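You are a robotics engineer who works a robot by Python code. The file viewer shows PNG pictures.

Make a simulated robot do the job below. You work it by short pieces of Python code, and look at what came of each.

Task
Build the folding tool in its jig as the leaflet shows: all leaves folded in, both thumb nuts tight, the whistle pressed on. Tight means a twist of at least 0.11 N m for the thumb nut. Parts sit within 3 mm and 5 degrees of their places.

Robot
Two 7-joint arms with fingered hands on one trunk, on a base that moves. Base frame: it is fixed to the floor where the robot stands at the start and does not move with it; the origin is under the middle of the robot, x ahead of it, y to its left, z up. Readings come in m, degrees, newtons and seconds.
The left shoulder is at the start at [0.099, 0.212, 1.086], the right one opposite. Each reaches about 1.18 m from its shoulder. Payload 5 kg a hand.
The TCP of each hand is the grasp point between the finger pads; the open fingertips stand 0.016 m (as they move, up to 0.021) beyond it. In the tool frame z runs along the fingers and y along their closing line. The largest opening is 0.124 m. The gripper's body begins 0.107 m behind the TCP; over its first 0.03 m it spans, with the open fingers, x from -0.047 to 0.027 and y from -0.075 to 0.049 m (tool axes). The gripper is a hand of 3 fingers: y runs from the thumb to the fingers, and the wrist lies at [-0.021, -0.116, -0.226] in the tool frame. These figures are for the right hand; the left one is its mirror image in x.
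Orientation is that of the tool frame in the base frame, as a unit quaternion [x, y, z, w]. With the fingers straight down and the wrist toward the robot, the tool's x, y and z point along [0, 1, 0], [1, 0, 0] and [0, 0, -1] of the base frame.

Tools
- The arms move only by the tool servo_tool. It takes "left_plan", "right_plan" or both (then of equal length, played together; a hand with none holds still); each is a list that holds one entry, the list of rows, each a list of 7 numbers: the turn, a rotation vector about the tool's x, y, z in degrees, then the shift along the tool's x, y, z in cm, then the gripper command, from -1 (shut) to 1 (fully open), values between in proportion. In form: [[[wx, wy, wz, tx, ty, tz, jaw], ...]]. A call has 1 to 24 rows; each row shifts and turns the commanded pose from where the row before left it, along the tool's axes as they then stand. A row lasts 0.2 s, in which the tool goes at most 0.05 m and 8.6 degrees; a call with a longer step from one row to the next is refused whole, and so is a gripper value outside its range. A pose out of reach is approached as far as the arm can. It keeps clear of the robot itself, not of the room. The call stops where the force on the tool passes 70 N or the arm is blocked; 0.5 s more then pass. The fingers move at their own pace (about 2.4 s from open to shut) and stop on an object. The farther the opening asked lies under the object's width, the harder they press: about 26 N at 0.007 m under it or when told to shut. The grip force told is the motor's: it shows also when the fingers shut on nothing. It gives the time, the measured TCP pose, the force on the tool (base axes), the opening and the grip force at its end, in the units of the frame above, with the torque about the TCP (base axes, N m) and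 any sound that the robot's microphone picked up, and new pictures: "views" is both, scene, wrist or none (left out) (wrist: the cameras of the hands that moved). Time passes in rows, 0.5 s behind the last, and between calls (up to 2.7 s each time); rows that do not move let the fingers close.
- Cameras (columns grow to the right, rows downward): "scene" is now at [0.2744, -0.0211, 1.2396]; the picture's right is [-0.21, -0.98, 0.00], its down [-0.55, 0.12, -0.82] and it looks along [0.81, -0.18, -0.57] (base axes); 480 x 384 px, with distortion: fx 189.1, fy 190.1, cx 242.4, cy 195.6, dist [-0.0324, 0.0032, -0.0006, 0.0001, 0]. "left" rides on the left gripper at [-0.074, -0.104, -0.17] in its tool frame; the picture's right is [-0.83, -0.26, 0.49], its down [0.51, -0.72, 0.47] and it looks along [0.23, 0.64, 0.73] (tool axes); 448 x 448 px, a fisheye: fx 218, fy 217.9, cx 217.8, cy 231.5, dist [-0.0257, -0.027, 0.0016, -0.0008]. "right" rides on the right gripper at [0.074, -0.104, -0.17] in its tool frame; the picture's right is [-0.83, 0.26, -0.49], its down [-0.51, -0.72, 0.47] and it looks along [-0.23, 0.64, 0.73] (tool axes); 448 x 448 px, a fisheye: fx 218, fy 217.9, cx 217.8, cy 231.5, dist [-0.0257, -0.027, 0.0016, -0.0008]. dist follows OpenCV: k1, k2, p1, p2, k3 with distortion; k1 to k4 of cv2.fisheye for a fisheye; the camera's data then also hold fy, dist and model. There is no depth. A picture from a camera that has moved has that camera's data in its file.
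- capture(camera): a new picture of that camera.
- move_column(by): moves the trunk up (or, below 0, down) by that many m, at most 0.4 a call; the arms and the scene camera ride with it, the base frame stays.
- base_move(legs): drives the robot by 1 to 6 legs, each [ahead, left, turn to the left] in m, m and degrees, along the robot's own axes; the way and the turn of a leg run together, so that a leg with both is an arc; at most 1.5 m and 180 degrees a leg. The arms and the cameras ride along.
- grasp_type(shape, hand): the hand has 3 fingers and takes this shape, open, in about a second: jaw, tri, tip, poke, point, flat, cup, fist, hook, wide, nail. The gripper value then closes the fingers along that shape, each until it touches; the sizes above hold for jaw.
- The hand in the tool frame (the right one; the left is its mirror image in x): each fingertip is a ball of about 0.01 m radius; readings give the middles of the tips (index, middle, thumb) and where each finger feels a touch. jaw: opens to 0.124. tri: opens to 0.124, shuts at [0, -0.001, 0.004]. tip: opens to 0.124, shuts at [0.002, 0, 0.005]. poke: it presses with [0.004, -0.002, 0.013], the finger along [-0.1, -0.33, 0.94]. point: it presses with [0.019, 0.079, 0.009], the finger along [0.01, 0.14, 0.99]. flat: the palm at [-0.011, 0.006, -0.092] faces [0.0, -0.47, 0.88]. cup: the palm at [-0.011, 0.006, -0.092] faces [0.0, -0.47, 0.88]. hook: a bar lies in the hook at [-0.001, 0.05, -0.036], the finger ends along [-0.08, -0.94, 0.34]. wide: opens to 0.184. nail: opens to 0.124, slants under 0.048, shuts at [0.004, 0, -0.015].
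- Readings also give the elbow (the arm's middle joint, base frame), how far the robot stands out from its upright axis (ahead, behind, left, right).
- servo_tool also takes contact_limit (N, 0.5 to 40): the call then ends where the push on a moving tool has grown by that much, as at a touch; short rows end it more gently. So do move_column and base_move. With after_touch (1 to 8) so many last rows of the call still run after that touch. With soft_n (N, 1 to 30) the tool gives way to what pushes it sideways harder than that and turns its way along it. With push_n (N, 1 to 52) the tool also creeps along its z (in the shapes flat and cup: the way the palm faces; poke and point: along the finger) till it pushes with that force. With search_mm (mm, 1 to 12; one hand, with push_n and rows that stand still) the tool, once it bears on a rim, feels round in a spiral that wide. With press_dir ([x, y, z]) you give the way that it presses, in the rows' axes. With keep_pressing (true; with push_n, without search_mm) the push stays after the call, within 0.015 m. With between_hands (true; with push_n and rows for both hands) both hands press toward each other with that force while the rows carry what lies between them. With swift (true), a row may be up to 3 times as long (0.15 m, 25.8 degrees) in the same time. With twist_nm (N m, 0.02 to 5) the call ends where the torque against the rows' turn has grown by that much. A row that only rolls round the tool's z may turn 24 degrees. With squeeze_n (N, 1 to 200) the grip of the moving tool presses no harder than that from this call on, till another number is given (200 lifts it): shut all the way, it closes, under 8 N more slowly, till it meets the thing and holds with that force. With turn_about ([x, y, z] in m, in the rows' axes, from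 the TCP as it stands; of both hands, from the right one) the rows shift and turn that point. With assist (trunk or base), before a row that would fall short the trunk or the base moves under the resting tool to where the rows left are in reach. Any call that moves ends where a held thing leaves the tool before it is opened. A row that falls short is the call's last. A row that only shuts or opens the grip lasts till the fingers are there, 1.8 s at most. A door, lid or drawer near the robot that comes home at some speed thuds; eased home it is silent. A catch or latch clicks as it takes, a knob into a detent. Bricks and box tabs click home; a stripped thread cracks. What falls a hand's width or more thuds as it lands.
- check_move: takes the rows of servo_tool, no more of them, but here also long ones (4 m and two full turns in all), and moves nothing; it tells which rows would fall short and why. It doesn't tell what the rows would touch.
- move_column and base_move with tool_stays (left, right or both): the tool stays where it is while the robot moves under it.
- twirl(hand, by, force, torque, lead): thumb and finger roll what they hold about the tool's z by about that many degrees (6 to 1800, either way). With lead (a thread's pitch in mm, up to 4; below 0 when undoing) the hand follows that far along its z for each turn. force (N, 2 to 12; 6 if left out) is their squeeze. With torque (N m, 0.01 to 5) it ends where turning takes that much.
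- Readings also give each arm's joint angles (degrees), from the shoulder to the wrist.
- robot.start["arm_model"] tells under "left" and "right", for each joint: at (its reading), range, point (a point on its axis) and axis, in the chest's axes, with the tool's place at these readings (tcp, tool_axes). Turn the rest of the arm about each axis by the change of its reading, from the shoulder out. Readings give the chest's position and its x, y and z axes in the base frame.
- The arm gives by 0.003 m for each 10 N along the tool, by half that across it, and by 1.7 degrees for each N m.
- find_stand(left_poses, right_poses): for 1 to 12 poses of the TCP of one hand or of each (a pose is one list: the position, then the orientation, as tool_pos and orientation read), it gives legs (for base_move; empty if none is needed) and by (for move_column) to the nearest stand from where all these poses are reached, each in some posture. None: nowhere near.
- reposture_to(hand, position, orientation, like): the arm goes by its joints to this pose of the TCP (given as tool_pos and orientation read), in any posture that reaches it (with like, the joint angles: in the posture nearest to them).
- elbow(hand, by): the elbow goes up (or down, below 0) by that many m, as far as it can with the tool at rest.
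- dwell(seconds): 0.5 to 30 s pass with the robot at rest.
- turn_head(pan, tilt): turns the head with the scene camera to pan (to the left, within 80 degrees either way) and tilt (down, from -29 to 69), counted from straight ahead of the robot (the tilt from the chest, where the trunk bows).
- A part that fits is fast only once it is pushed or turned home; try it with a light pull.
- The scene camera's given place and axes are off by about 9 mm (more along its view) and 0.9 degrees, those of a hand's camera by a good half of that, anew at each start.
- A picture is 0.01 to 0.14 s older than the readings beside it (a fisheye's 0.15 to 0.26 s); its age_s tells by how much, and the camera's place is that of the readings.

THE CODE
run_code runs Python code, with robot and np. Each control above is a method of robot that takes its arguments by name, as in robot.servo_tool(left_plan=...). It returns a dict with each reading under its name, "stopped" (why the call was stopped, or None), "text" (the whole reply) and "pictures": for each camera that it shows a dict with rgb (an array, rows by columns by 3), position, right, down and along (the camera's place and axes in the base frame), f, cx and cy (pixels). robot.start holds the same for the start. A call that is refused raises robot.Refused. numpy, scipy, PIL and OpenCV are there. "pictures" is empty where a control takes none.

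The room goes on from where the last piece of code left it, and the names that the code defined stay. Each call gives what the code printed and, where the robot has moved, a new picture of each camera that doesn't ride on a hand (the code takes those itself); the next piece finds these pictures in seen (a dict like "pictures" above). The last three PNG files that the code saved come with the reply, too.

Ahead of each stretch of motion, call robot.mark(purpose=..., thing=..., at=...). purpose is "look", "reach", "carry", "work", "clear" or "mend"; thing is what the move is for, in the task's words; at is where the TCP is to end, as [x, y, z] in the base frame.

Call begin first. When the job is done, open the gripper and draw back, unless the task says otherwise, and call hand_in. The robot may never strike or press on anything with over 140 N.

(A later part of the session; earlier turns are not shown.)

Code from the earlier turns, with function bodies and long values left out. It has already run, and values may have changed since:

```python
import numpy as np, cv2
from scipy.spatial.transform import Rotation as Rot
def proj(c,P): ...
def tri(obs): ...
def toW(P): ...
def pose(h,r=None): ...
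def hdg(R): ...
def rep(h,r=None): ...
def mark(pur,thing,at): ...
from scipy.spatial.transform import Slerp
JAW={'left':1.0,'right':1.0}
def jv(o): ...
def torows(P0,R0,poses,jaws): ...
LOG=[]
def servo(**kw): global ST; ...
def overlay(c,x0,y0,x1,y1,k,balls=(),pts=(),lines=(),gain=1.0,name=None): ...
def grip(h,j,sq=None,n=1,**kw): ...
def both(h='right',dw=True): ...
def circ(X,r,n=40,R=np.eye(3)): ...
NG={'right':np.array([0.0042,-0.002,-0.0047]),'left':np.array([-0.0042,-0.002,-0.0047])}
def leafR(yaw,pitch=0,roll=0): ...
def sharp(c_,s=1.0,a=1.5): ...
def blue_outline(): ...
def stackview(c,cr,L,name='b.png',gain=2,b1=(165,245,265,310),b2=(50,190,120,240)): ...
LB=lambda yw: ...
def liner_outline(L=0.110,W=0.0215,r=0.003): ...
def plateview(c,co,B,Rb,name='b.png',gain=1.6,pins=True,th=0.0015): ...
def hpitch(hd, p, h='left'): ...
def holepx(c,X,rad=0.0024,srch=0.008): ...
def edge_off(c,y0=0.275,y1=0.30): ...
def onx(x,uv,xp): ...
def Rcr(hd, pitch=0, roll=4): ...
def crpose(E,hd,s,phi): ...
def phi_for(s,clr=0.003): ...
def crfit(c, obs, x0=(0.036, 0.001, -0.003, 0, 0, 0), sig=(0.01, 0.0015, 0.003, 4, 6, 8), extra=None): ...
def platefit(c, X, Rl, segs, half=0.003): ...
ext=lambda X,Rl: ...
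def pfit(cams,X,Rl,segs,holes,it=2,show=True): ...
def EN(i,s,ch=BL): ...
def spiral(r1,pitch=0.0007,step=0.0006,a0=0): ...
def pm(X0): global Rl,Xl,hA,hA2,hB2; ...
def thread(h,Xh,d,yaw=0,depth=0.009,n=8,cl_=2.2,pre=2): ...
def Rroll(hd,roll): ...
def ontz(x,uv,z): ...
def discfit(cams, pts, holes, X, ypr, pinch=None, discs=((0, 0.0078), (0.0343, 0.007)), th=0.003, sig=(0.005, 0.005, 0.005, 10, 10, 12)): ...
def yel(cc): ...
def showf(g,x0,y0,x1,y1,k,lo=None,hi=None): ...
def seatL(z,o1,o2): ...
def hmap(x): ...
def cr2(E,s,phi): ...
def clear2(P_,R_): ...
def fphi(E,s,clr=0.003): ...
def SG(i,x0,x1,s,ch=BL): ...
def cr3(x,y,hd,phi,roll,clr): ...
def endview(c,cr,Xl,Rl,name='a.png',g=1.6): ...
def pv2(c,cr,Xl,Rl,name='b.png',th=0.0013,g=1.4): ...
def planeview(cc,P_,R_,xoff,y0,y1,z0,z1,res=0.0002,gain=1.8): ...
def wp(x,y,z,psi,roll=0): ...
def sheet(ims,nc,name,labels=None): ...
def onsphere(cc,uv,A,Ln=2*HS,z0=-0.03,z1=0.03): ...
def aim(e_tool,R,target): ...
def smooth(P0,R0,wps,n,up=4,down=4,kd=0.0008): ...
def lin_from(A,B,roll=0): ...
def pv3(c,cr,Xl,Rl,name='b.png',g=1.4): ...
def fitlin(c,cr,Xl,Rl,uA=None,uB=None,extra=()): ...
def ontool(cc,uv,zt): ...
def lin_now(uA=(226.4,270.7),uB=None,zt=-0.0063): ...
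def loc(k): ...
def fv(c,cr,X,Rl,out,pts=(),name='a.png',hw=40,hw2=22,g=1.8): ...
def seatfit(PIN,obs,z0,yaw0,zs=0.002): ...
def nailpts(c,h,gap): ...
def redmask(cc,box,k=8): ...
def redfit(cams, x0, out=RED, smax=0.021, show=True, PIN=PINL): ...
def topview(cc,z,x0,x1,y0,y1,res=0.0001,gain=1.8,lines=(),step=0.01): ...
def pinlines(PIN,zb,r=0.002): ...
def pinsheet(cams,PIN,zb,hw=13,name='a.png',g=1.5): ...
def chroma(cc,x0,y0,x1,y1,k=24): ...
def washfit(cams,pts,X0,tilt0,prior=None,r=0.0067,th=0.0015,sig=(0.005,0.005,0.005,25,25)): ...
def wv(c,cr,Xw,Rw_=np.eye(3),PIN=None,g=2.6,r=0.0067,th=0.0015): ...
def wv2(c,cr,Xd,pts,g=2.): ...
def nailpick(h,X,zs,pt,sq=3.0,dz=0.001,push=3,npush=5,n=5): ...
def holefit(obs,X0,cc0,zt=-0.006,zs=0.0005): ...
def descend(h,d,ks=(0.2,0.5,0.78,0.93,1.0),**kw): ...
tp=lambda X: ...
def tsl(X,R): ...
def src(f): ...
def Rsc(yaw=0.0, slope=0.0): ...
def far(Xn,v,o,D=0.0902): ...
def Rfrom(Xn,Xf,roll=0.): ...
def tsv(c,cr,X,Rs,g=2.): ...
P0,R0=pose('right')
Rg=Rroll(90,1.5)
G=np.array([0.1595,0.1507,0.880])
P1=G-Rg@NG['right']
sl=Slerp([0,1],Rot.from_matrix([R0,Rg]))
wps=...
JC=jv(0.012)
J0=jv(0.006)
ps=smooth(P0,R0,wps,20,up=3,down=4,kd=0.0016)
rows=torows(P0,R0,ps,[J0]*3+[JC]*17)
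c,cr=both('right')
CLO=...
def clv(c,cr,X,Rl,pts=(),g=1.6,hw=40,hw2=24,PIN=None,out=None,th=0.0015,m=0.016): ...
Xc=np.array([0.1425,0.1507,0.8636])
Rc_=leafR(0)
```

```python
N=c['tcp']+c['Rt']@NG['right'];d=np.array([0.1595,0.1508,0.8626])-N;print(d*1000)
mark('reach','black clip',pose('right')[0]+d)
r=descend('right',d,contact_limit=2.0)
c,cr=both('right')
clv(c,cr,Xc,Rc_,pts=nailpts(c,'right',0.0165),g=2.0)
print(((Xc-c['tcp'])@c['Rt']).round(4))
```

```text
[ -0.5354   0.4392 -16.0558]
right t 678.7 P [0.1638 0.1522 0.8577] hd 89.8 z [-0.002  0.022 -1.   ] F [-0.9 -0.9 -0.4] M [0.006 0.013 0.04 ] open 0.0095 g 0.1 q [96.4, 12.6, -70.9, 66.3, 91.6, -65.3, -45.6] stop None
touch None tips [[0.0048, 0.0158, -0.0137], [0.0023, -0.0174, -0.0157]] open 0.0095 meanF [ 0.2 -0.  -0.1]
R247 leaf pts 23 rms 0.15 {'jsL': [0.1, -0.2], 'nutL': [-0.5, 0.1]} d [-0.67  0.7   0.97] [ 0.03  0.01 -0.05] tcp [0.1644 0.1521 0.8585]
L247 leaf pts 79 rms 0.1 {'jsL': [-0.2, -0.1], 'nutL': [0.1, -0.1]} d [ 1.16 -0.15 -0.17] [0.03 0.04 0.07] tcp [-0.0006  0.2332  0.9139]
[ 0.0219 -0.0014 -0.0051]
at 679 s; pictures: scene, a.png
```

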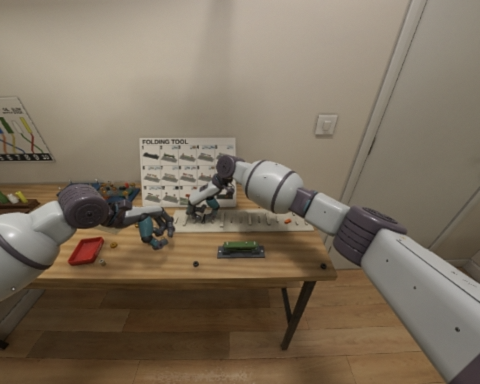

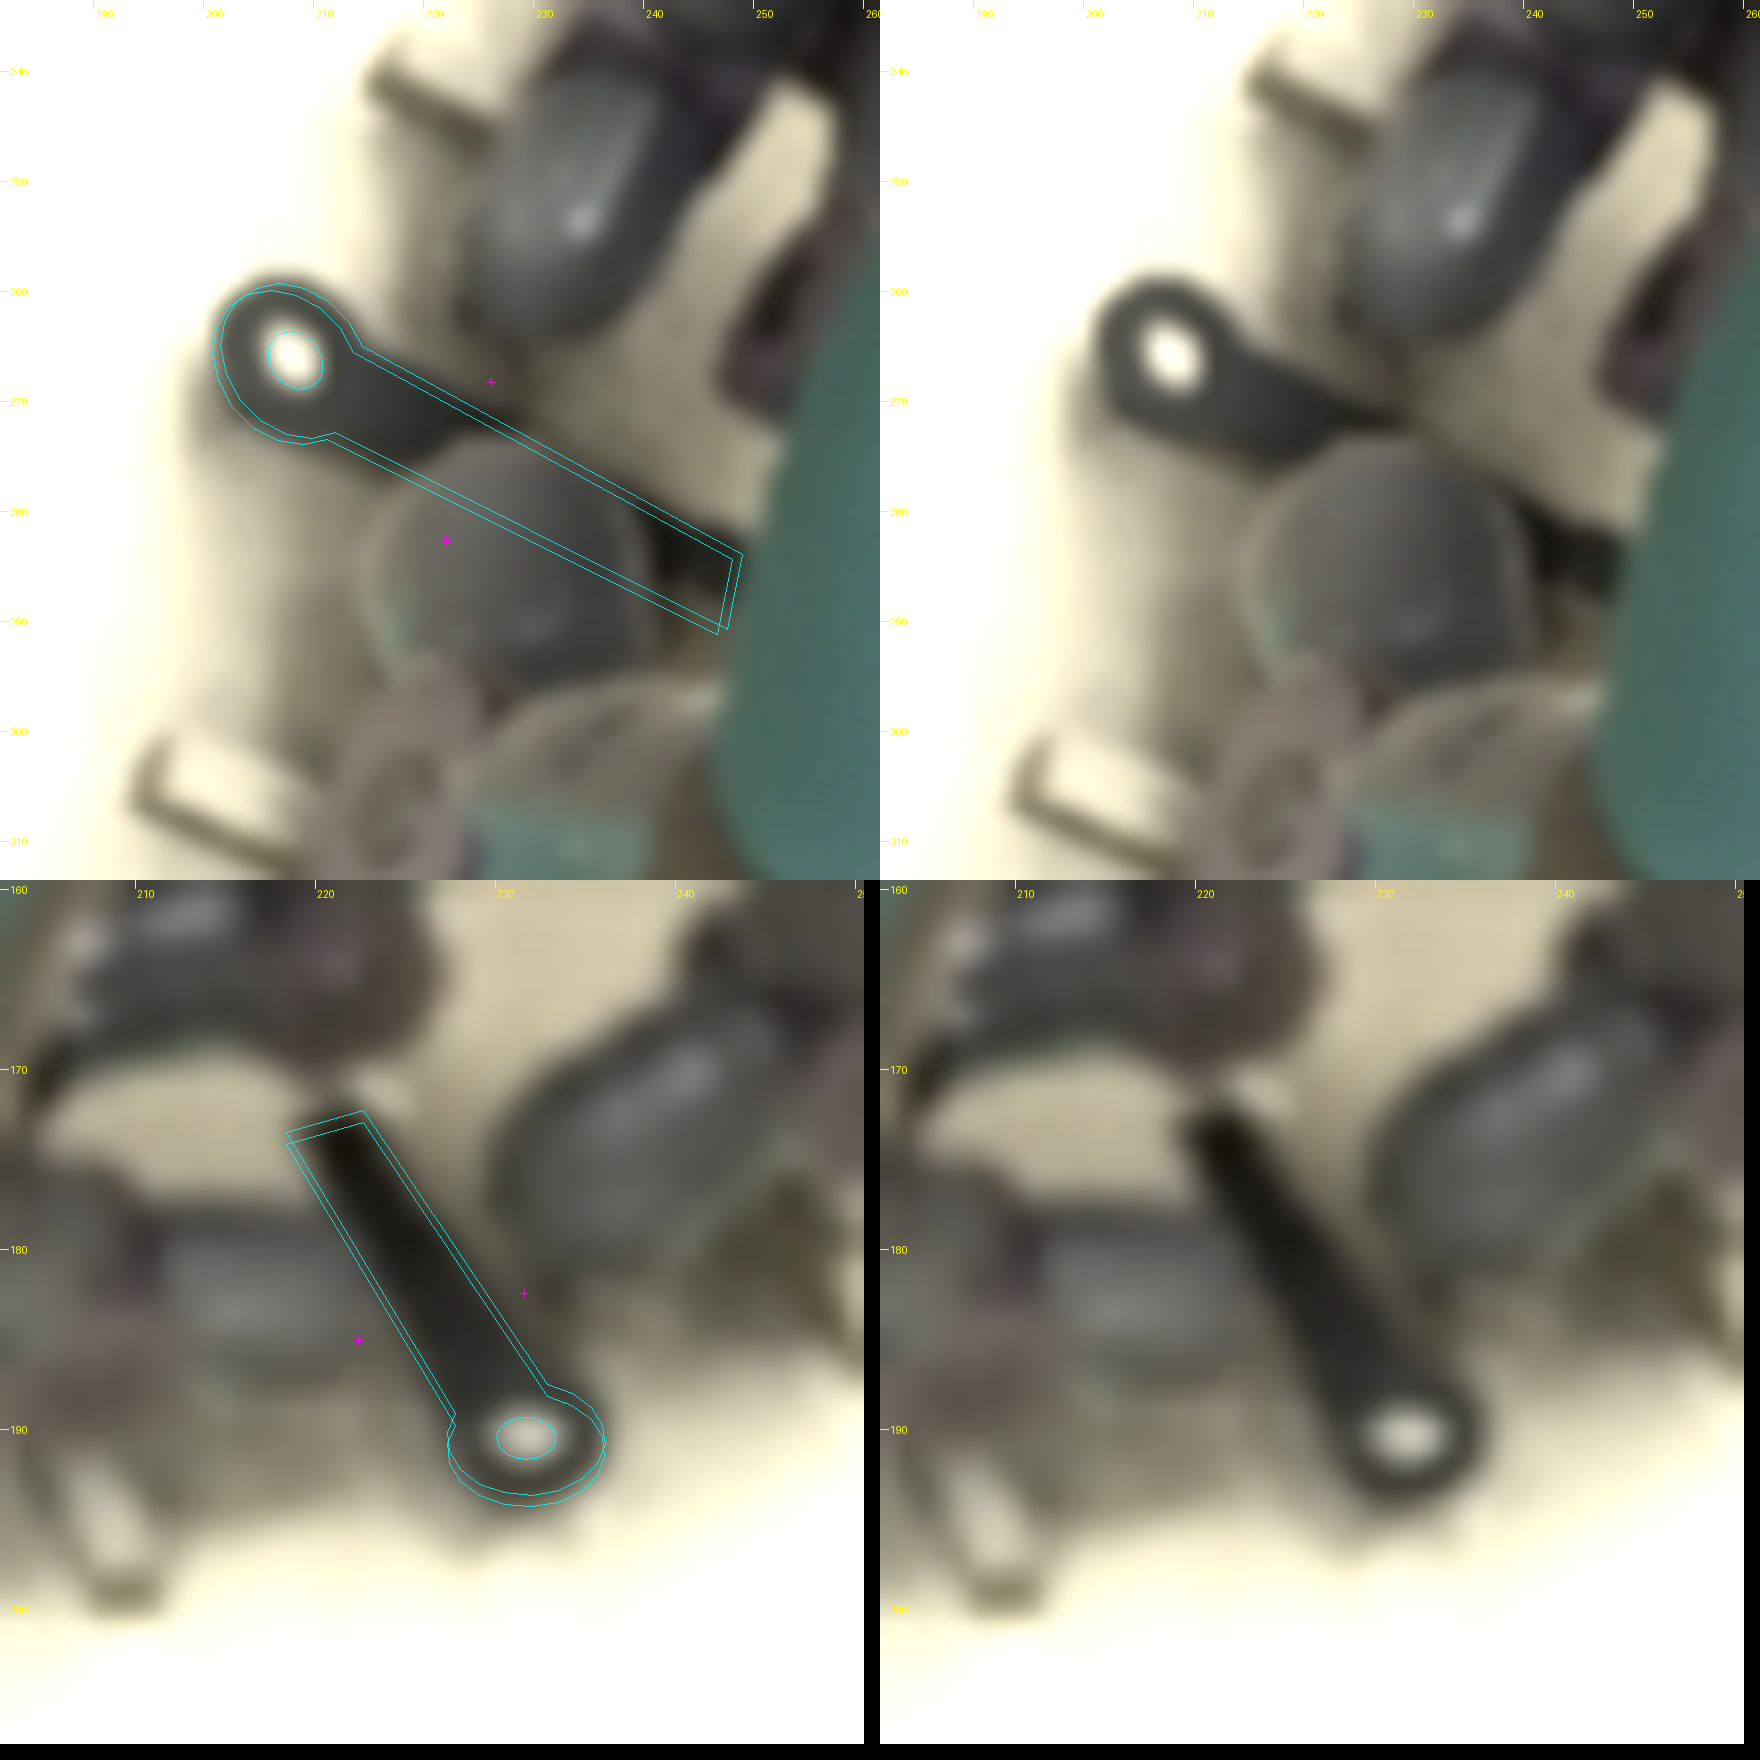

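```python
P0,R0=pose('right')
mark('reach','black clip',P0+[0,0.0003,-0.0012])
ps=[(P0+[0,0.0003,-0.0012],R0)]*3
JAW['right']=-1
r=servo(right_plan=[torows(P0,R0,ps,[JC,JC,-1.])],squeeze_n=3.5);rep('right')
c,cr=both('right')
clv(c,cr,Xc,Rc_,g=2.0)
print(((Xc-c['tcp'])@c['Rt']).round(4))
```

```text
right t 680.7 P [0.1629 0.1523 0.8577] hd 89.8 z [-0.002  0.022 -1.   ] F [ 0.2 -1.   0. ] M [0.024 0.02  0.02 ] open 0.0014 g 3.5 q [96.3, 12.5, -70.9, 66.2, 91.5, -65.2, -45.7] stop None
touch [[0.0011, 0.0021, -0.0079], None, [-0.0013, -0.0059, -0.0059]] tips [[0.006, 0.0087, -0.0154], [0.0039, -0.0115, -0.0155]] open 0.0011 meanF [-0.3 -1.6  0.3]
R248 leaf pts 22 rms 0.14 {'jsL': [0.1, -0.1], 'nutL': [-0.4, 0.1]} d [0.51 0.05 0.36] [ 0.06 -0.03 -0.07] tcp [0.1643 0.152  0.8574]
L248 leaf pts 81 rms 0.2 {'jsL': [-0.2, -0.1], 'nutL': [0.1, -0.2]} d [ 1.08 -0.16 -0.24] [0.04 0.03 0.07] tcp [-0.0007  0.2331  0.9139]
[ 0.0218 -0.0013 -0.0062]
at 681 s; pictures: scene, a.png
```

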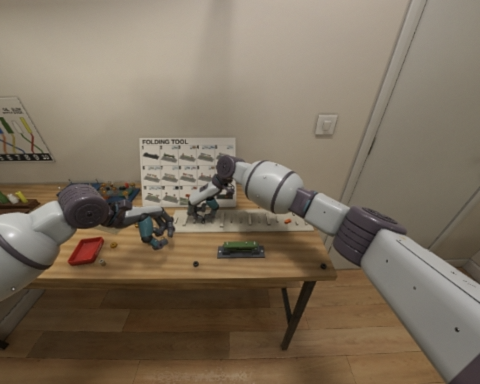

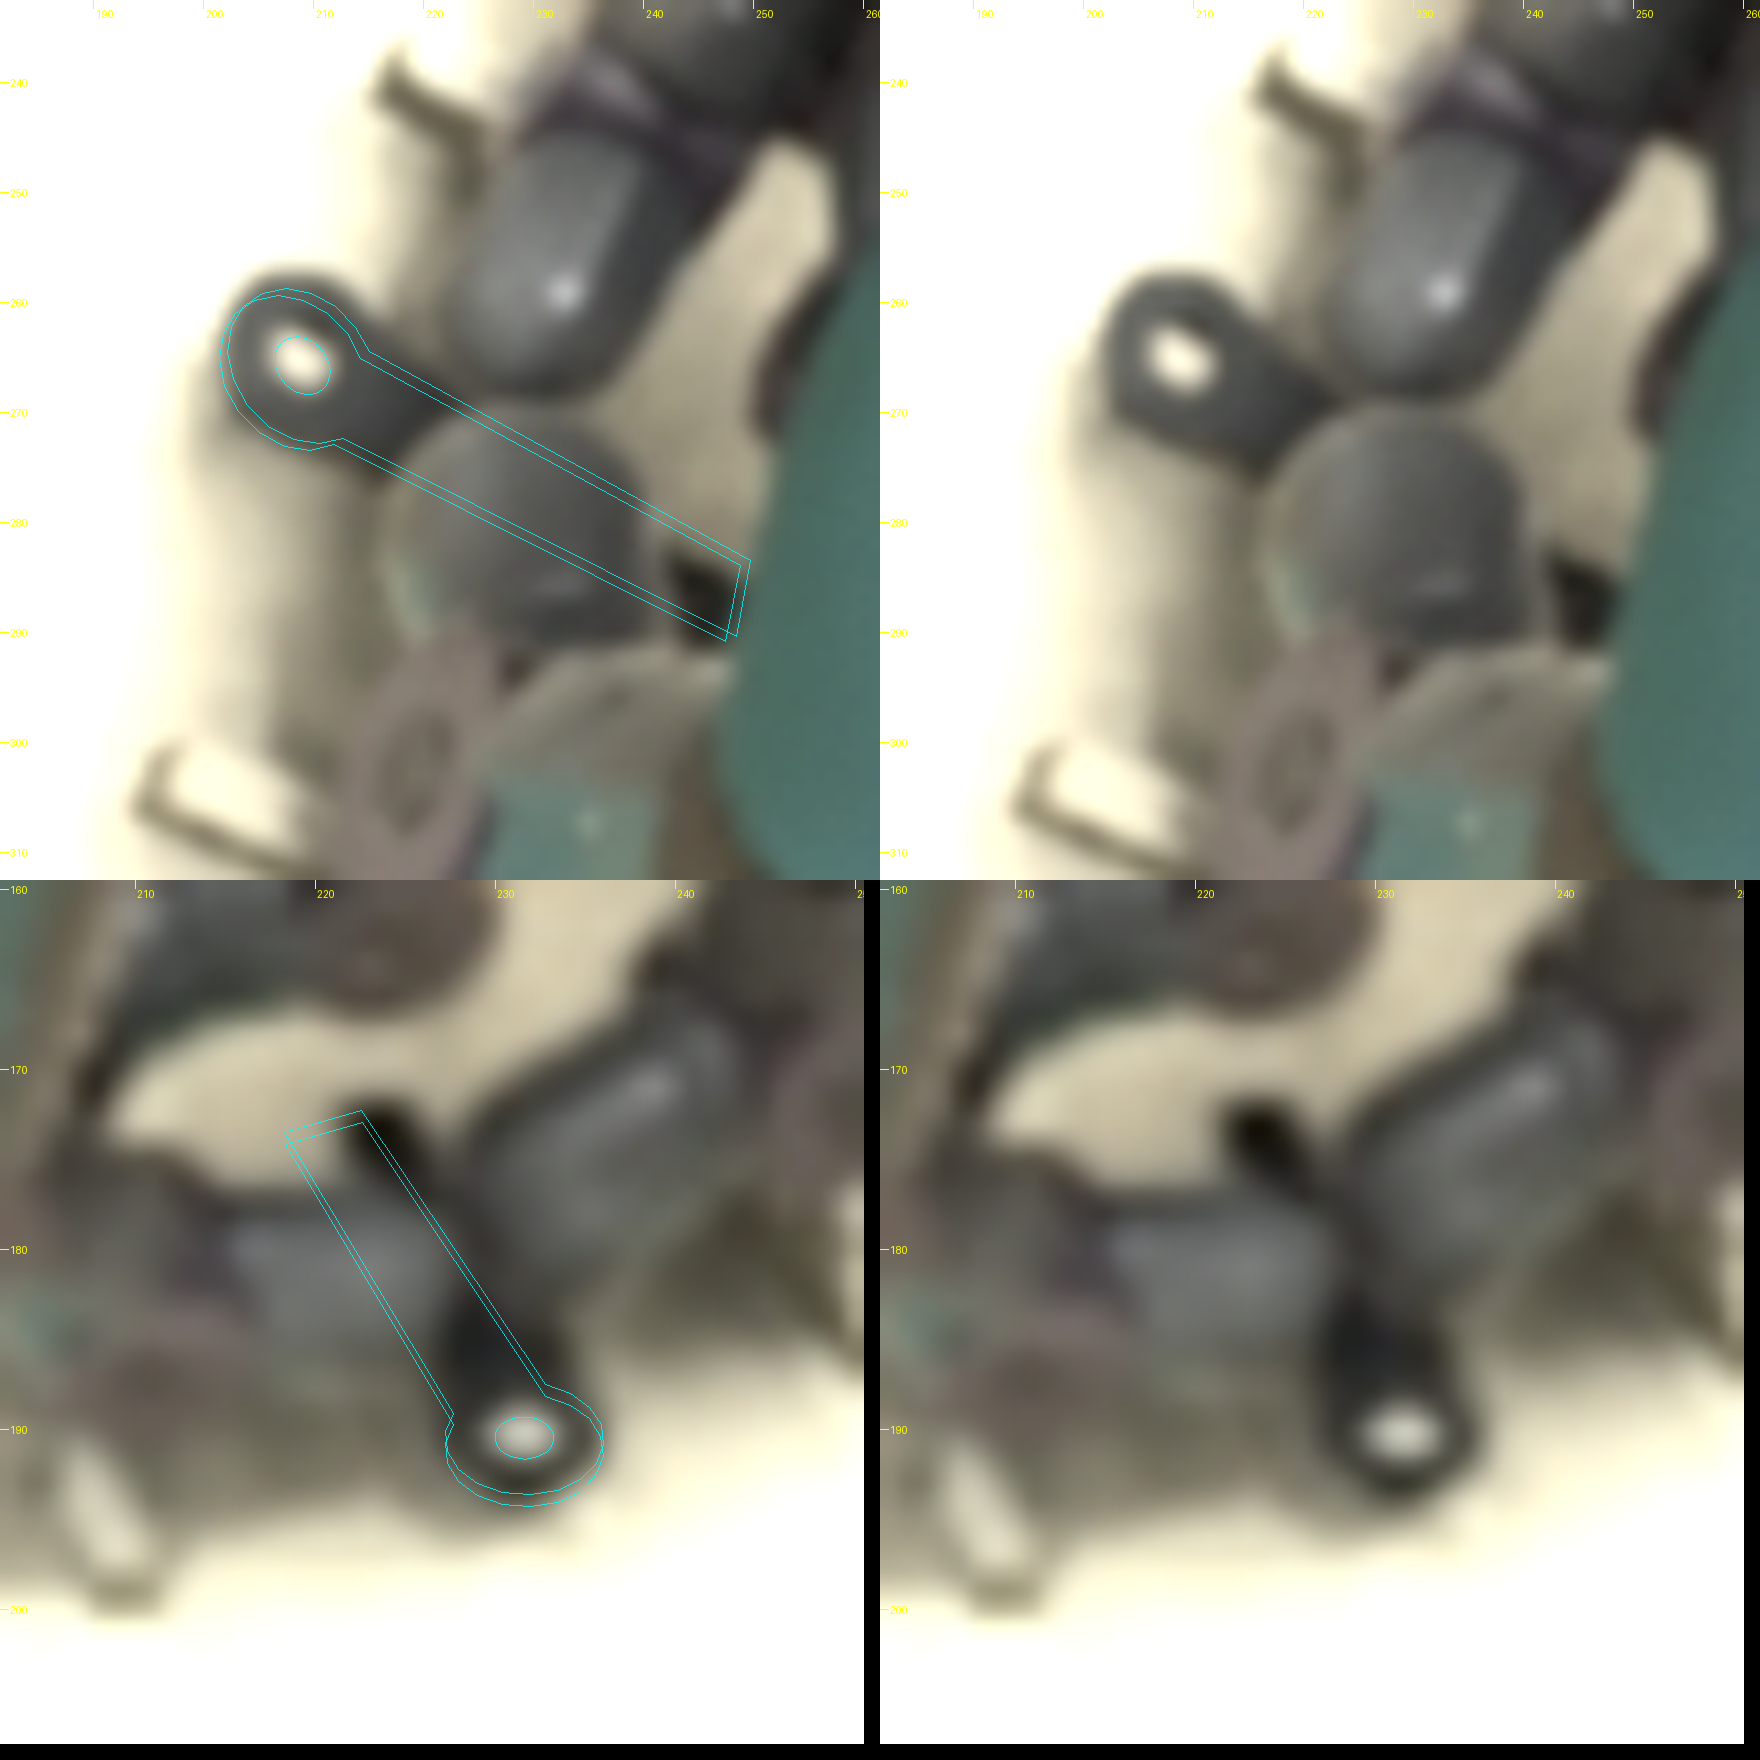

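```python
P0,R0=pose('right')
mark('carry','black clip',P0+[0,0,0.016])
ps=[(P0+[0,-0.0003,z],R0) for z in(0.0015,0.004,0.008,0.0125,0.016)]
r=servo(right_plan=[torows(P0,R0,ps,[-1.]*5)]);rep('right')
c,cr=both('right')
Xc=c['tcp']+c['Rt']@np.array([0.0218,-0.0013,-0.0062]);Rc_=leafR(-5)
clv(c,cr,Xc,Rc_,g=1.7)
```

```text
right t 682.2 P [0.1641 0.1537 0.8609] hd 89.8 z [-0.002  0.022 -1.   ] F [ 0.6 -0.1 -0.2] M [-0.013  0.006  0.01 ] open 0.0003 g 3.2 q [96.4, 12.6, -70.7, 66.4, 91.4, -65.5, -45.4] stop stopped in row 4 (right hand): the held thing left the tool; the commanded pose is now the measured one
touch None tips [[0.0061, 0.0066, -0.0152], [0.0033, -0.0099, -0.0163]] open 0.0003 meanF [-0.1 -0.1  0.5]
R249 leaf pts 25 rms 0.13 {'jsL': [0.1, -0.2], 'nutL': [-0.5, 0.1]} d [-0.12  0.15  0.32] [ 0.07  0.01 -0.08] tcp [0.1641 0.1524 0.8613]
L249 leaf pts 78 rms 0.08 {'jsL': [-0.2, -0.1], 'nutL': [0.1, -0.0]} d [ 1.03 -0.23 -0.04] [0.03 0.03 0.07] tcp [-0.0007  0.2332  0.914 ]
at 683 s; pictures: scene, a.png
```

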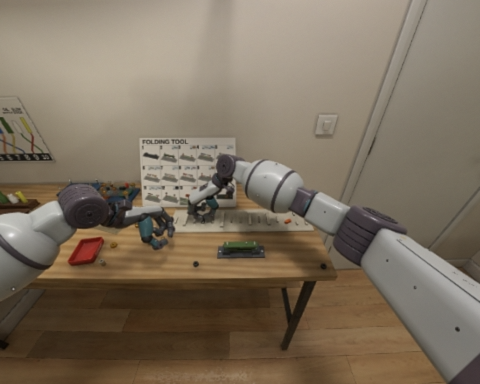

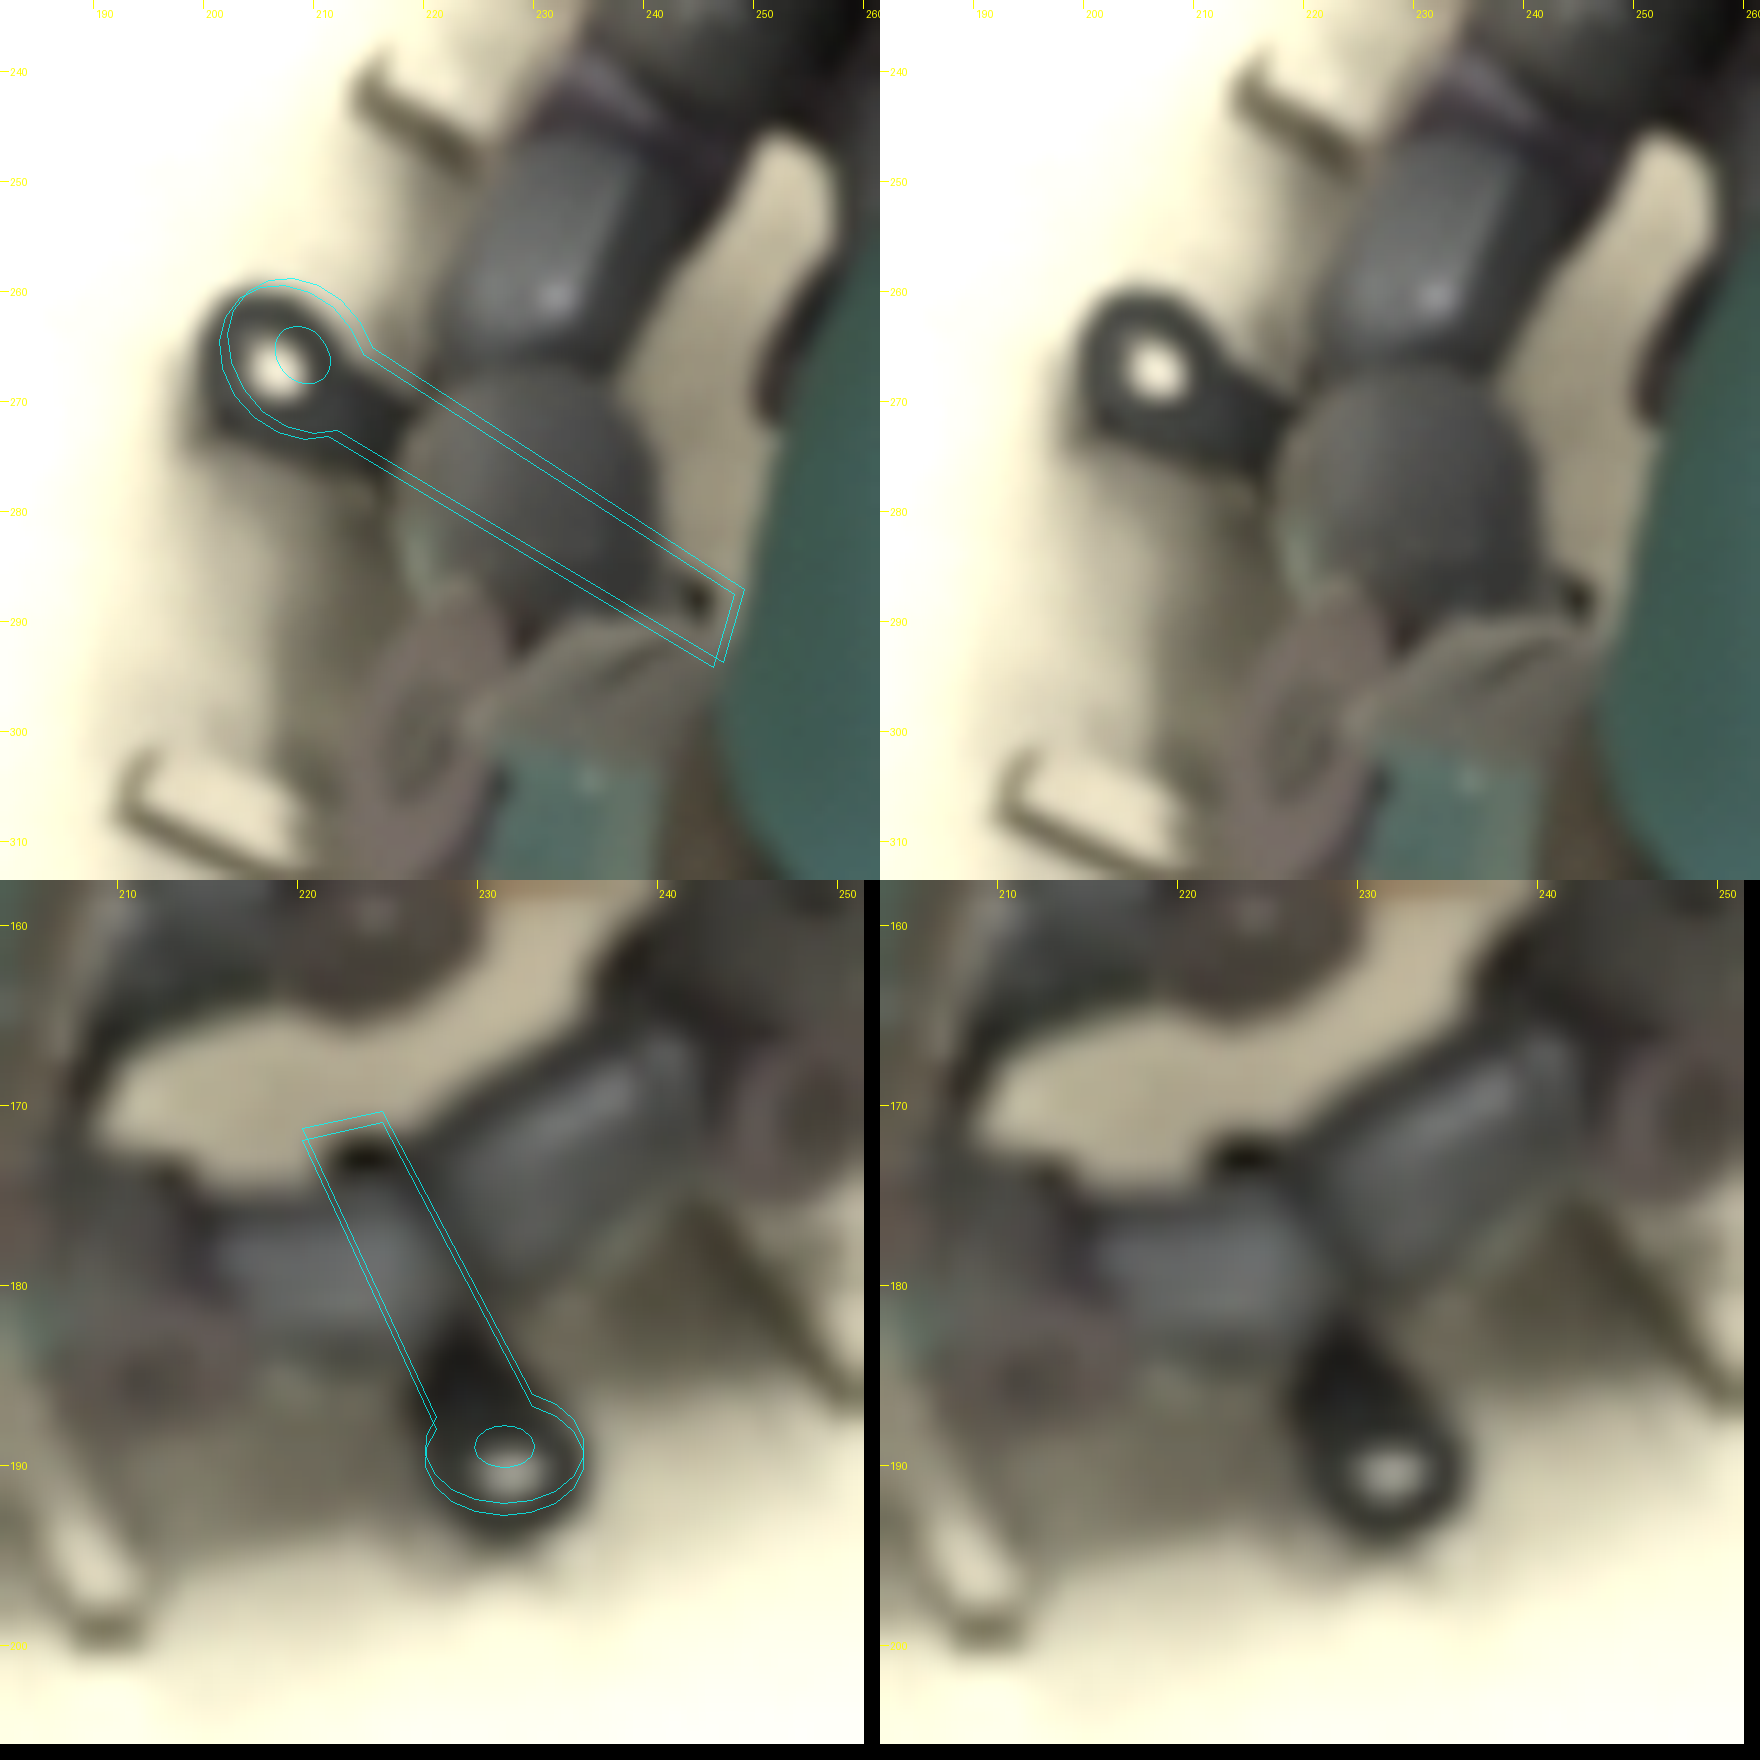

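```python
Xh,res=tri([(c,(206.7,267.3)),(cr,(231.9,190.4))]);print(Xh,res)
Xc=np.r_[Xh[:2],0.8636]
P0,R0=pose('right');tgt=np.array([Xc[0]+0.0125,0.1526,0.8561]);d=tgt-c['tcp'];print(d*1000)
mark('mend','black clip',P0+d)
JC=jv(0.0115)
ps=[(P0+[0,0,0.0005],R0),(P0+[d[0]*0.6,d[1]*0.6,0.001],R0),(P0+[d[0],d[1],0.0],R0),(P0+d*[1,1,0.45],R0),(P0+d*[1,1,0.85],R0),(P0+d,R0)]
JAW['right']=JC
r=servo(right_plan=[torows(P0,R0,ps,[JC]*6)],contact_limit=2.0);rep('right')
c,cr=both('right')
clv(c,cr,Xc,leafR(-5),g=2.0,m=0.008,hw=28,hw2=18)
print(((Xc-c['tcp'])@c['Rt']).round(4))
```

```text
[0.1419 0.1505 0.865 ] [array([ 0.1, -0. ]), array([0.1, 0.1])]
[-9.758   0.1688 -5.1862]
right t 684.7 P [0.1553 0.1536 0.8565] hd 89.8 z [-0.002  0.022 -1.   ] F [-0.3 -0.1  0.2] M [ 0.052  0.031 -0.01 ] open 0.0119 g 0.2 q [95.7, 13.3, -70.8, 68.3, 90.7, -65.0, -44.3] stop None
touch None tips [[0.0058, 0.0163, -0.0146], [0.0025, -0.0173, -0.0164]] open 0.0119 meanF [-0.3 -0.  -0. ]
R250 leaf pts 21 rms 0.2 {'jsL': [0.1, -0.2], 'nutL': [-0.6, 0.2]} d [-0.46 -0.14  0.34] [ 0.05 -0.01 -0.02] tcp [0.155  0.1529 0.8562]
L250 leaf pts 82 rms 0.1 {'jsL': [-0.2, -0.1], 'nutL': [0.1, -0.1]} d [ 1.09 -0.16 -0.18] [0.03 0.04 0.07] tcp [-0.0007  0.2333  0.914 ]
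[ 0.0131 -0.0023 -0.0074]
at 685 s; pictures: scene, a.png
```

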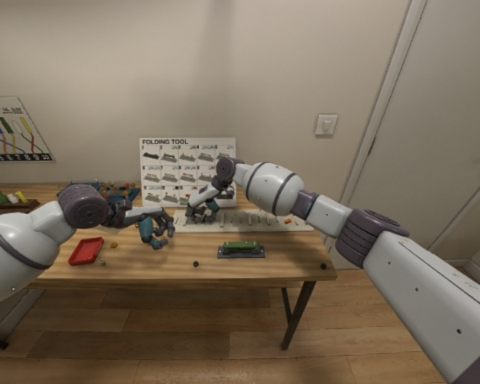

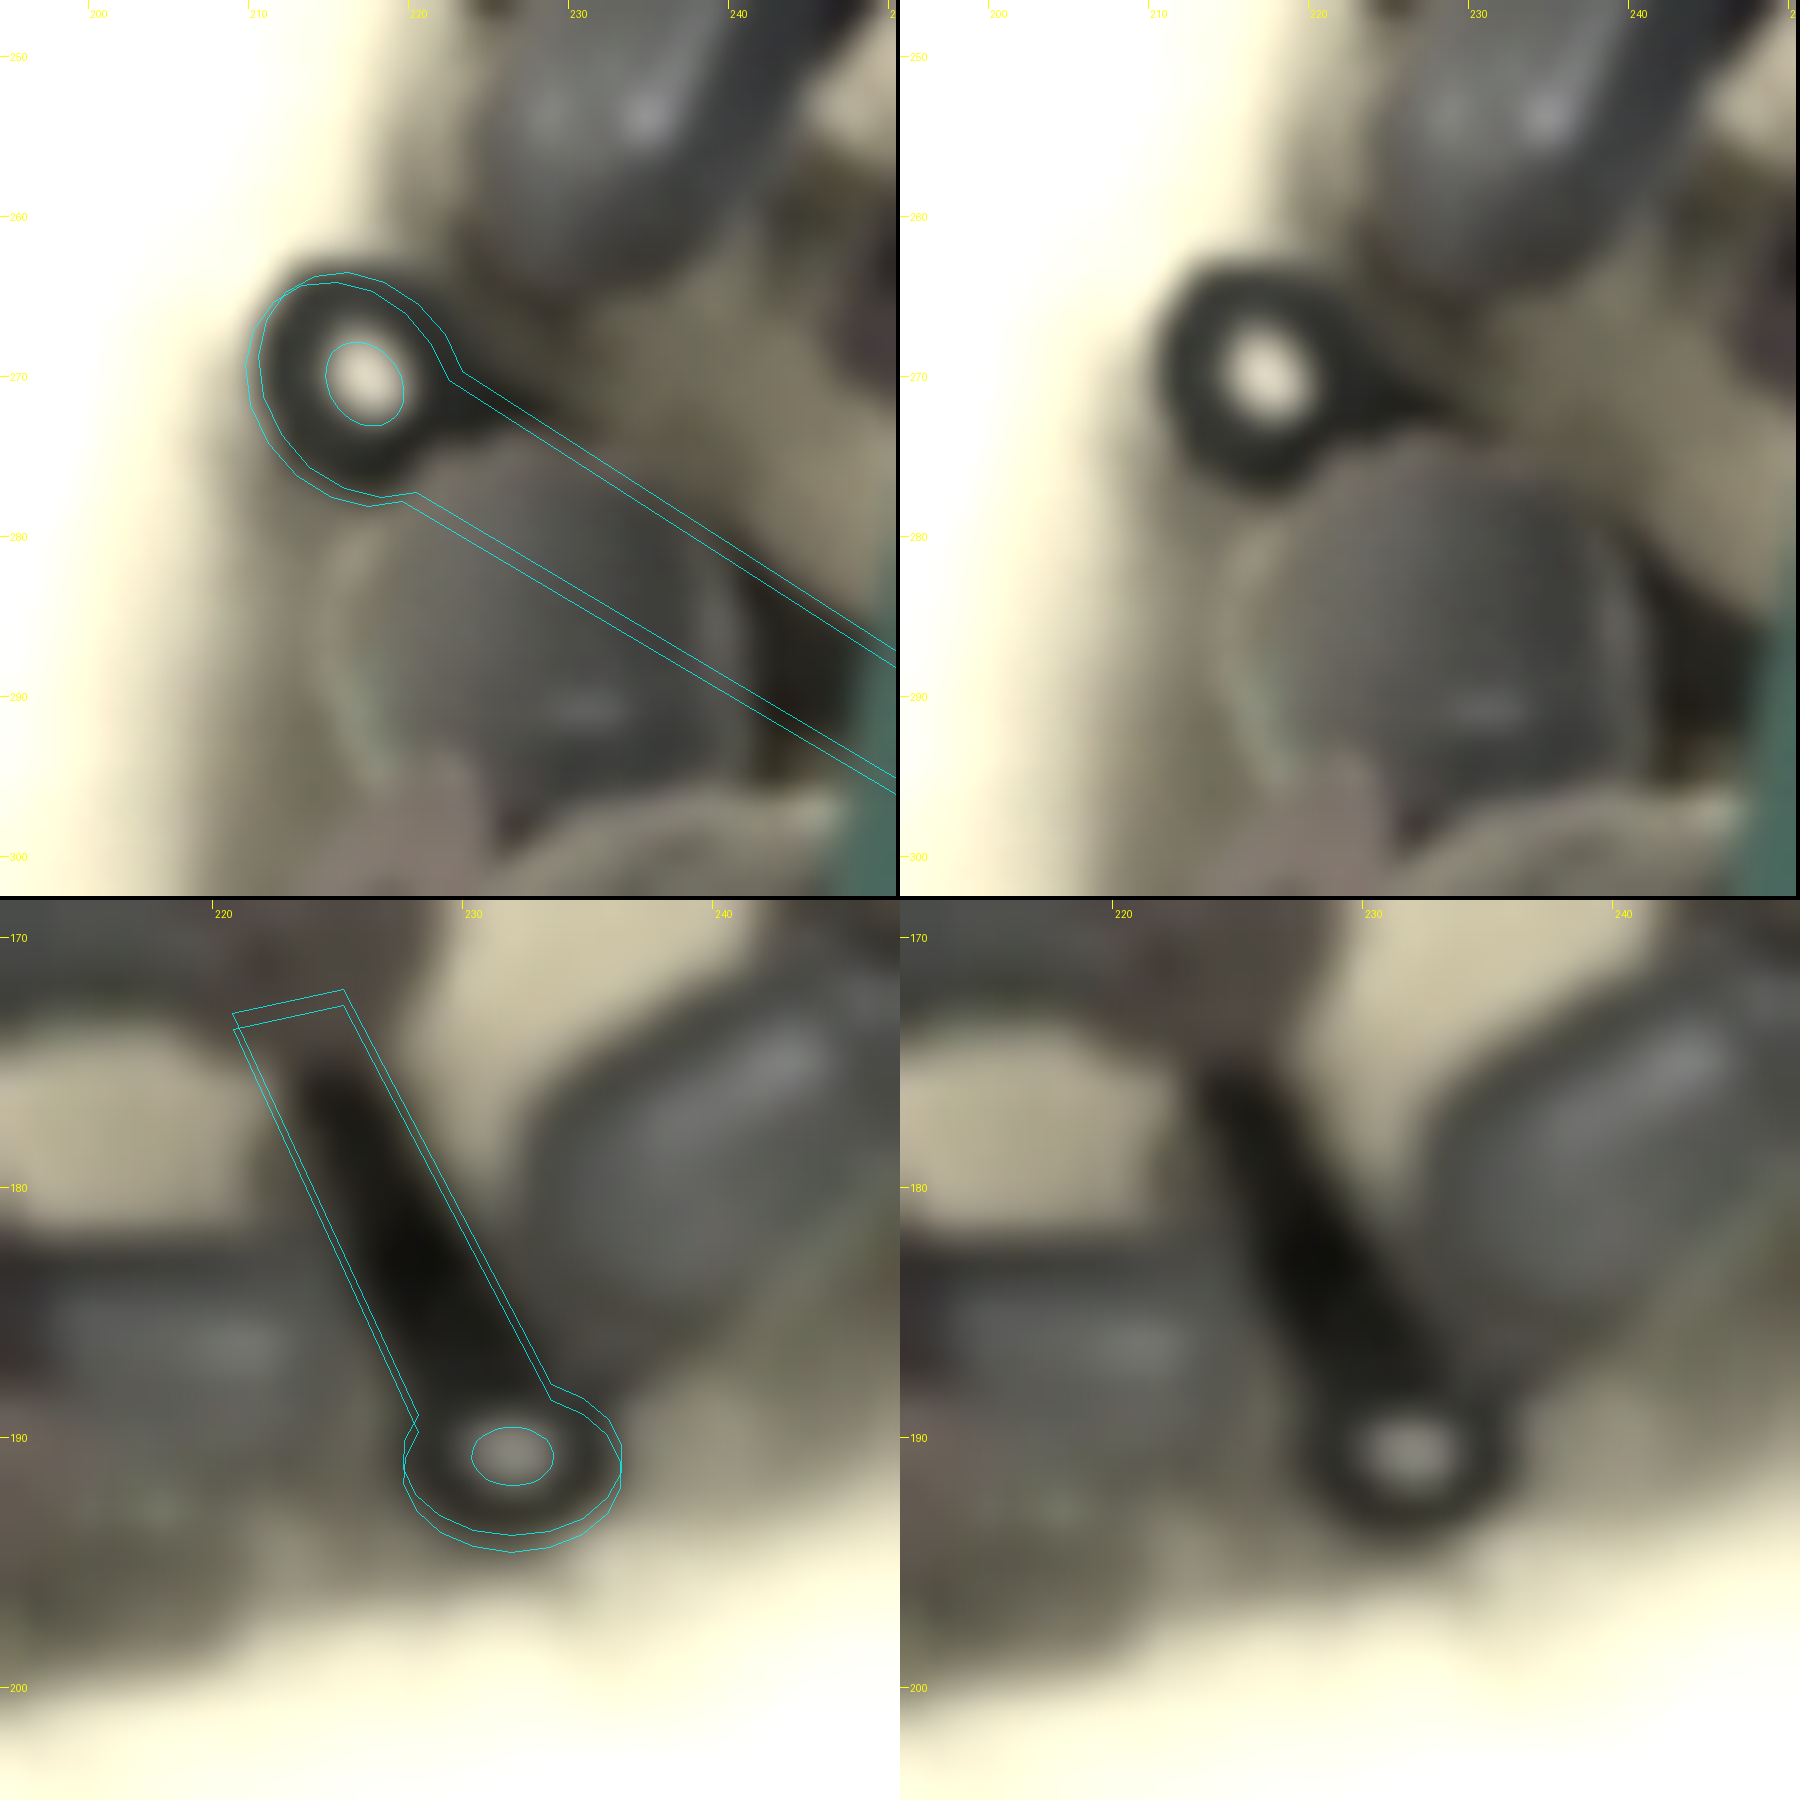

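```python
mark('mend','black clip',pose('right')[0])
r=grip('right',-1,3.5,n=1)
c,cr=both('right')
clv(c,cr,Xc,leafR(-3),g=2.2,m=0.008,hw=28,hw2=18)
```

```text
right t 686.4 P [0.1552 0.1533 0.8566] hd 89.8 z [-0.002  0.022 -1.   ] F [-0.6  0.1 -0.2] M [0.009 0.004 0.02 ] open 0.0036 g 3.7 q [95.7, 13.3, -70.8, 68.4, 90.7, -65.0, -44.3] stop None
   tips [[0.0062, 0.0109, -0.015], [-0.0117, -0.0049, -0.0617], [0.0037, -0.0128, -0.0167]] ['right_touch: [[0.0038, 0.0031, -0.0083], -, [0.0045, -0.0065, -0.0082]]']
touch [[0.0041, 0.003, -0.0086], None, [0.0027, -0.0066, -0.0083]] tips [[0.0062, 0.0109, -0.015], [0.0037, -0.0128, -0.0167]] open 0.0032 meanF [-0.8 -0.9  0.1]
R251 leaf pts 21 rms 0.21 {'jsL': [0.1, -0.2], 'nutL': [-0.5, 0.1]} d [-0.43 -0.13  0.29] [ 0.06 -0.01 -0.02] tcp [0.1549 0.1527 0.8562]
L251 leaf pts 82 rms 0.1 {'jsL': [-0.2, -0.0], 'nutL': [0.1, -0.2]} d [ 1.17 -0.16 -0.22] [0.03 0.03 0.07] tcp [-0.0007  0.2332  0.9139]
at 687 s; pictures: scene, a.png
```

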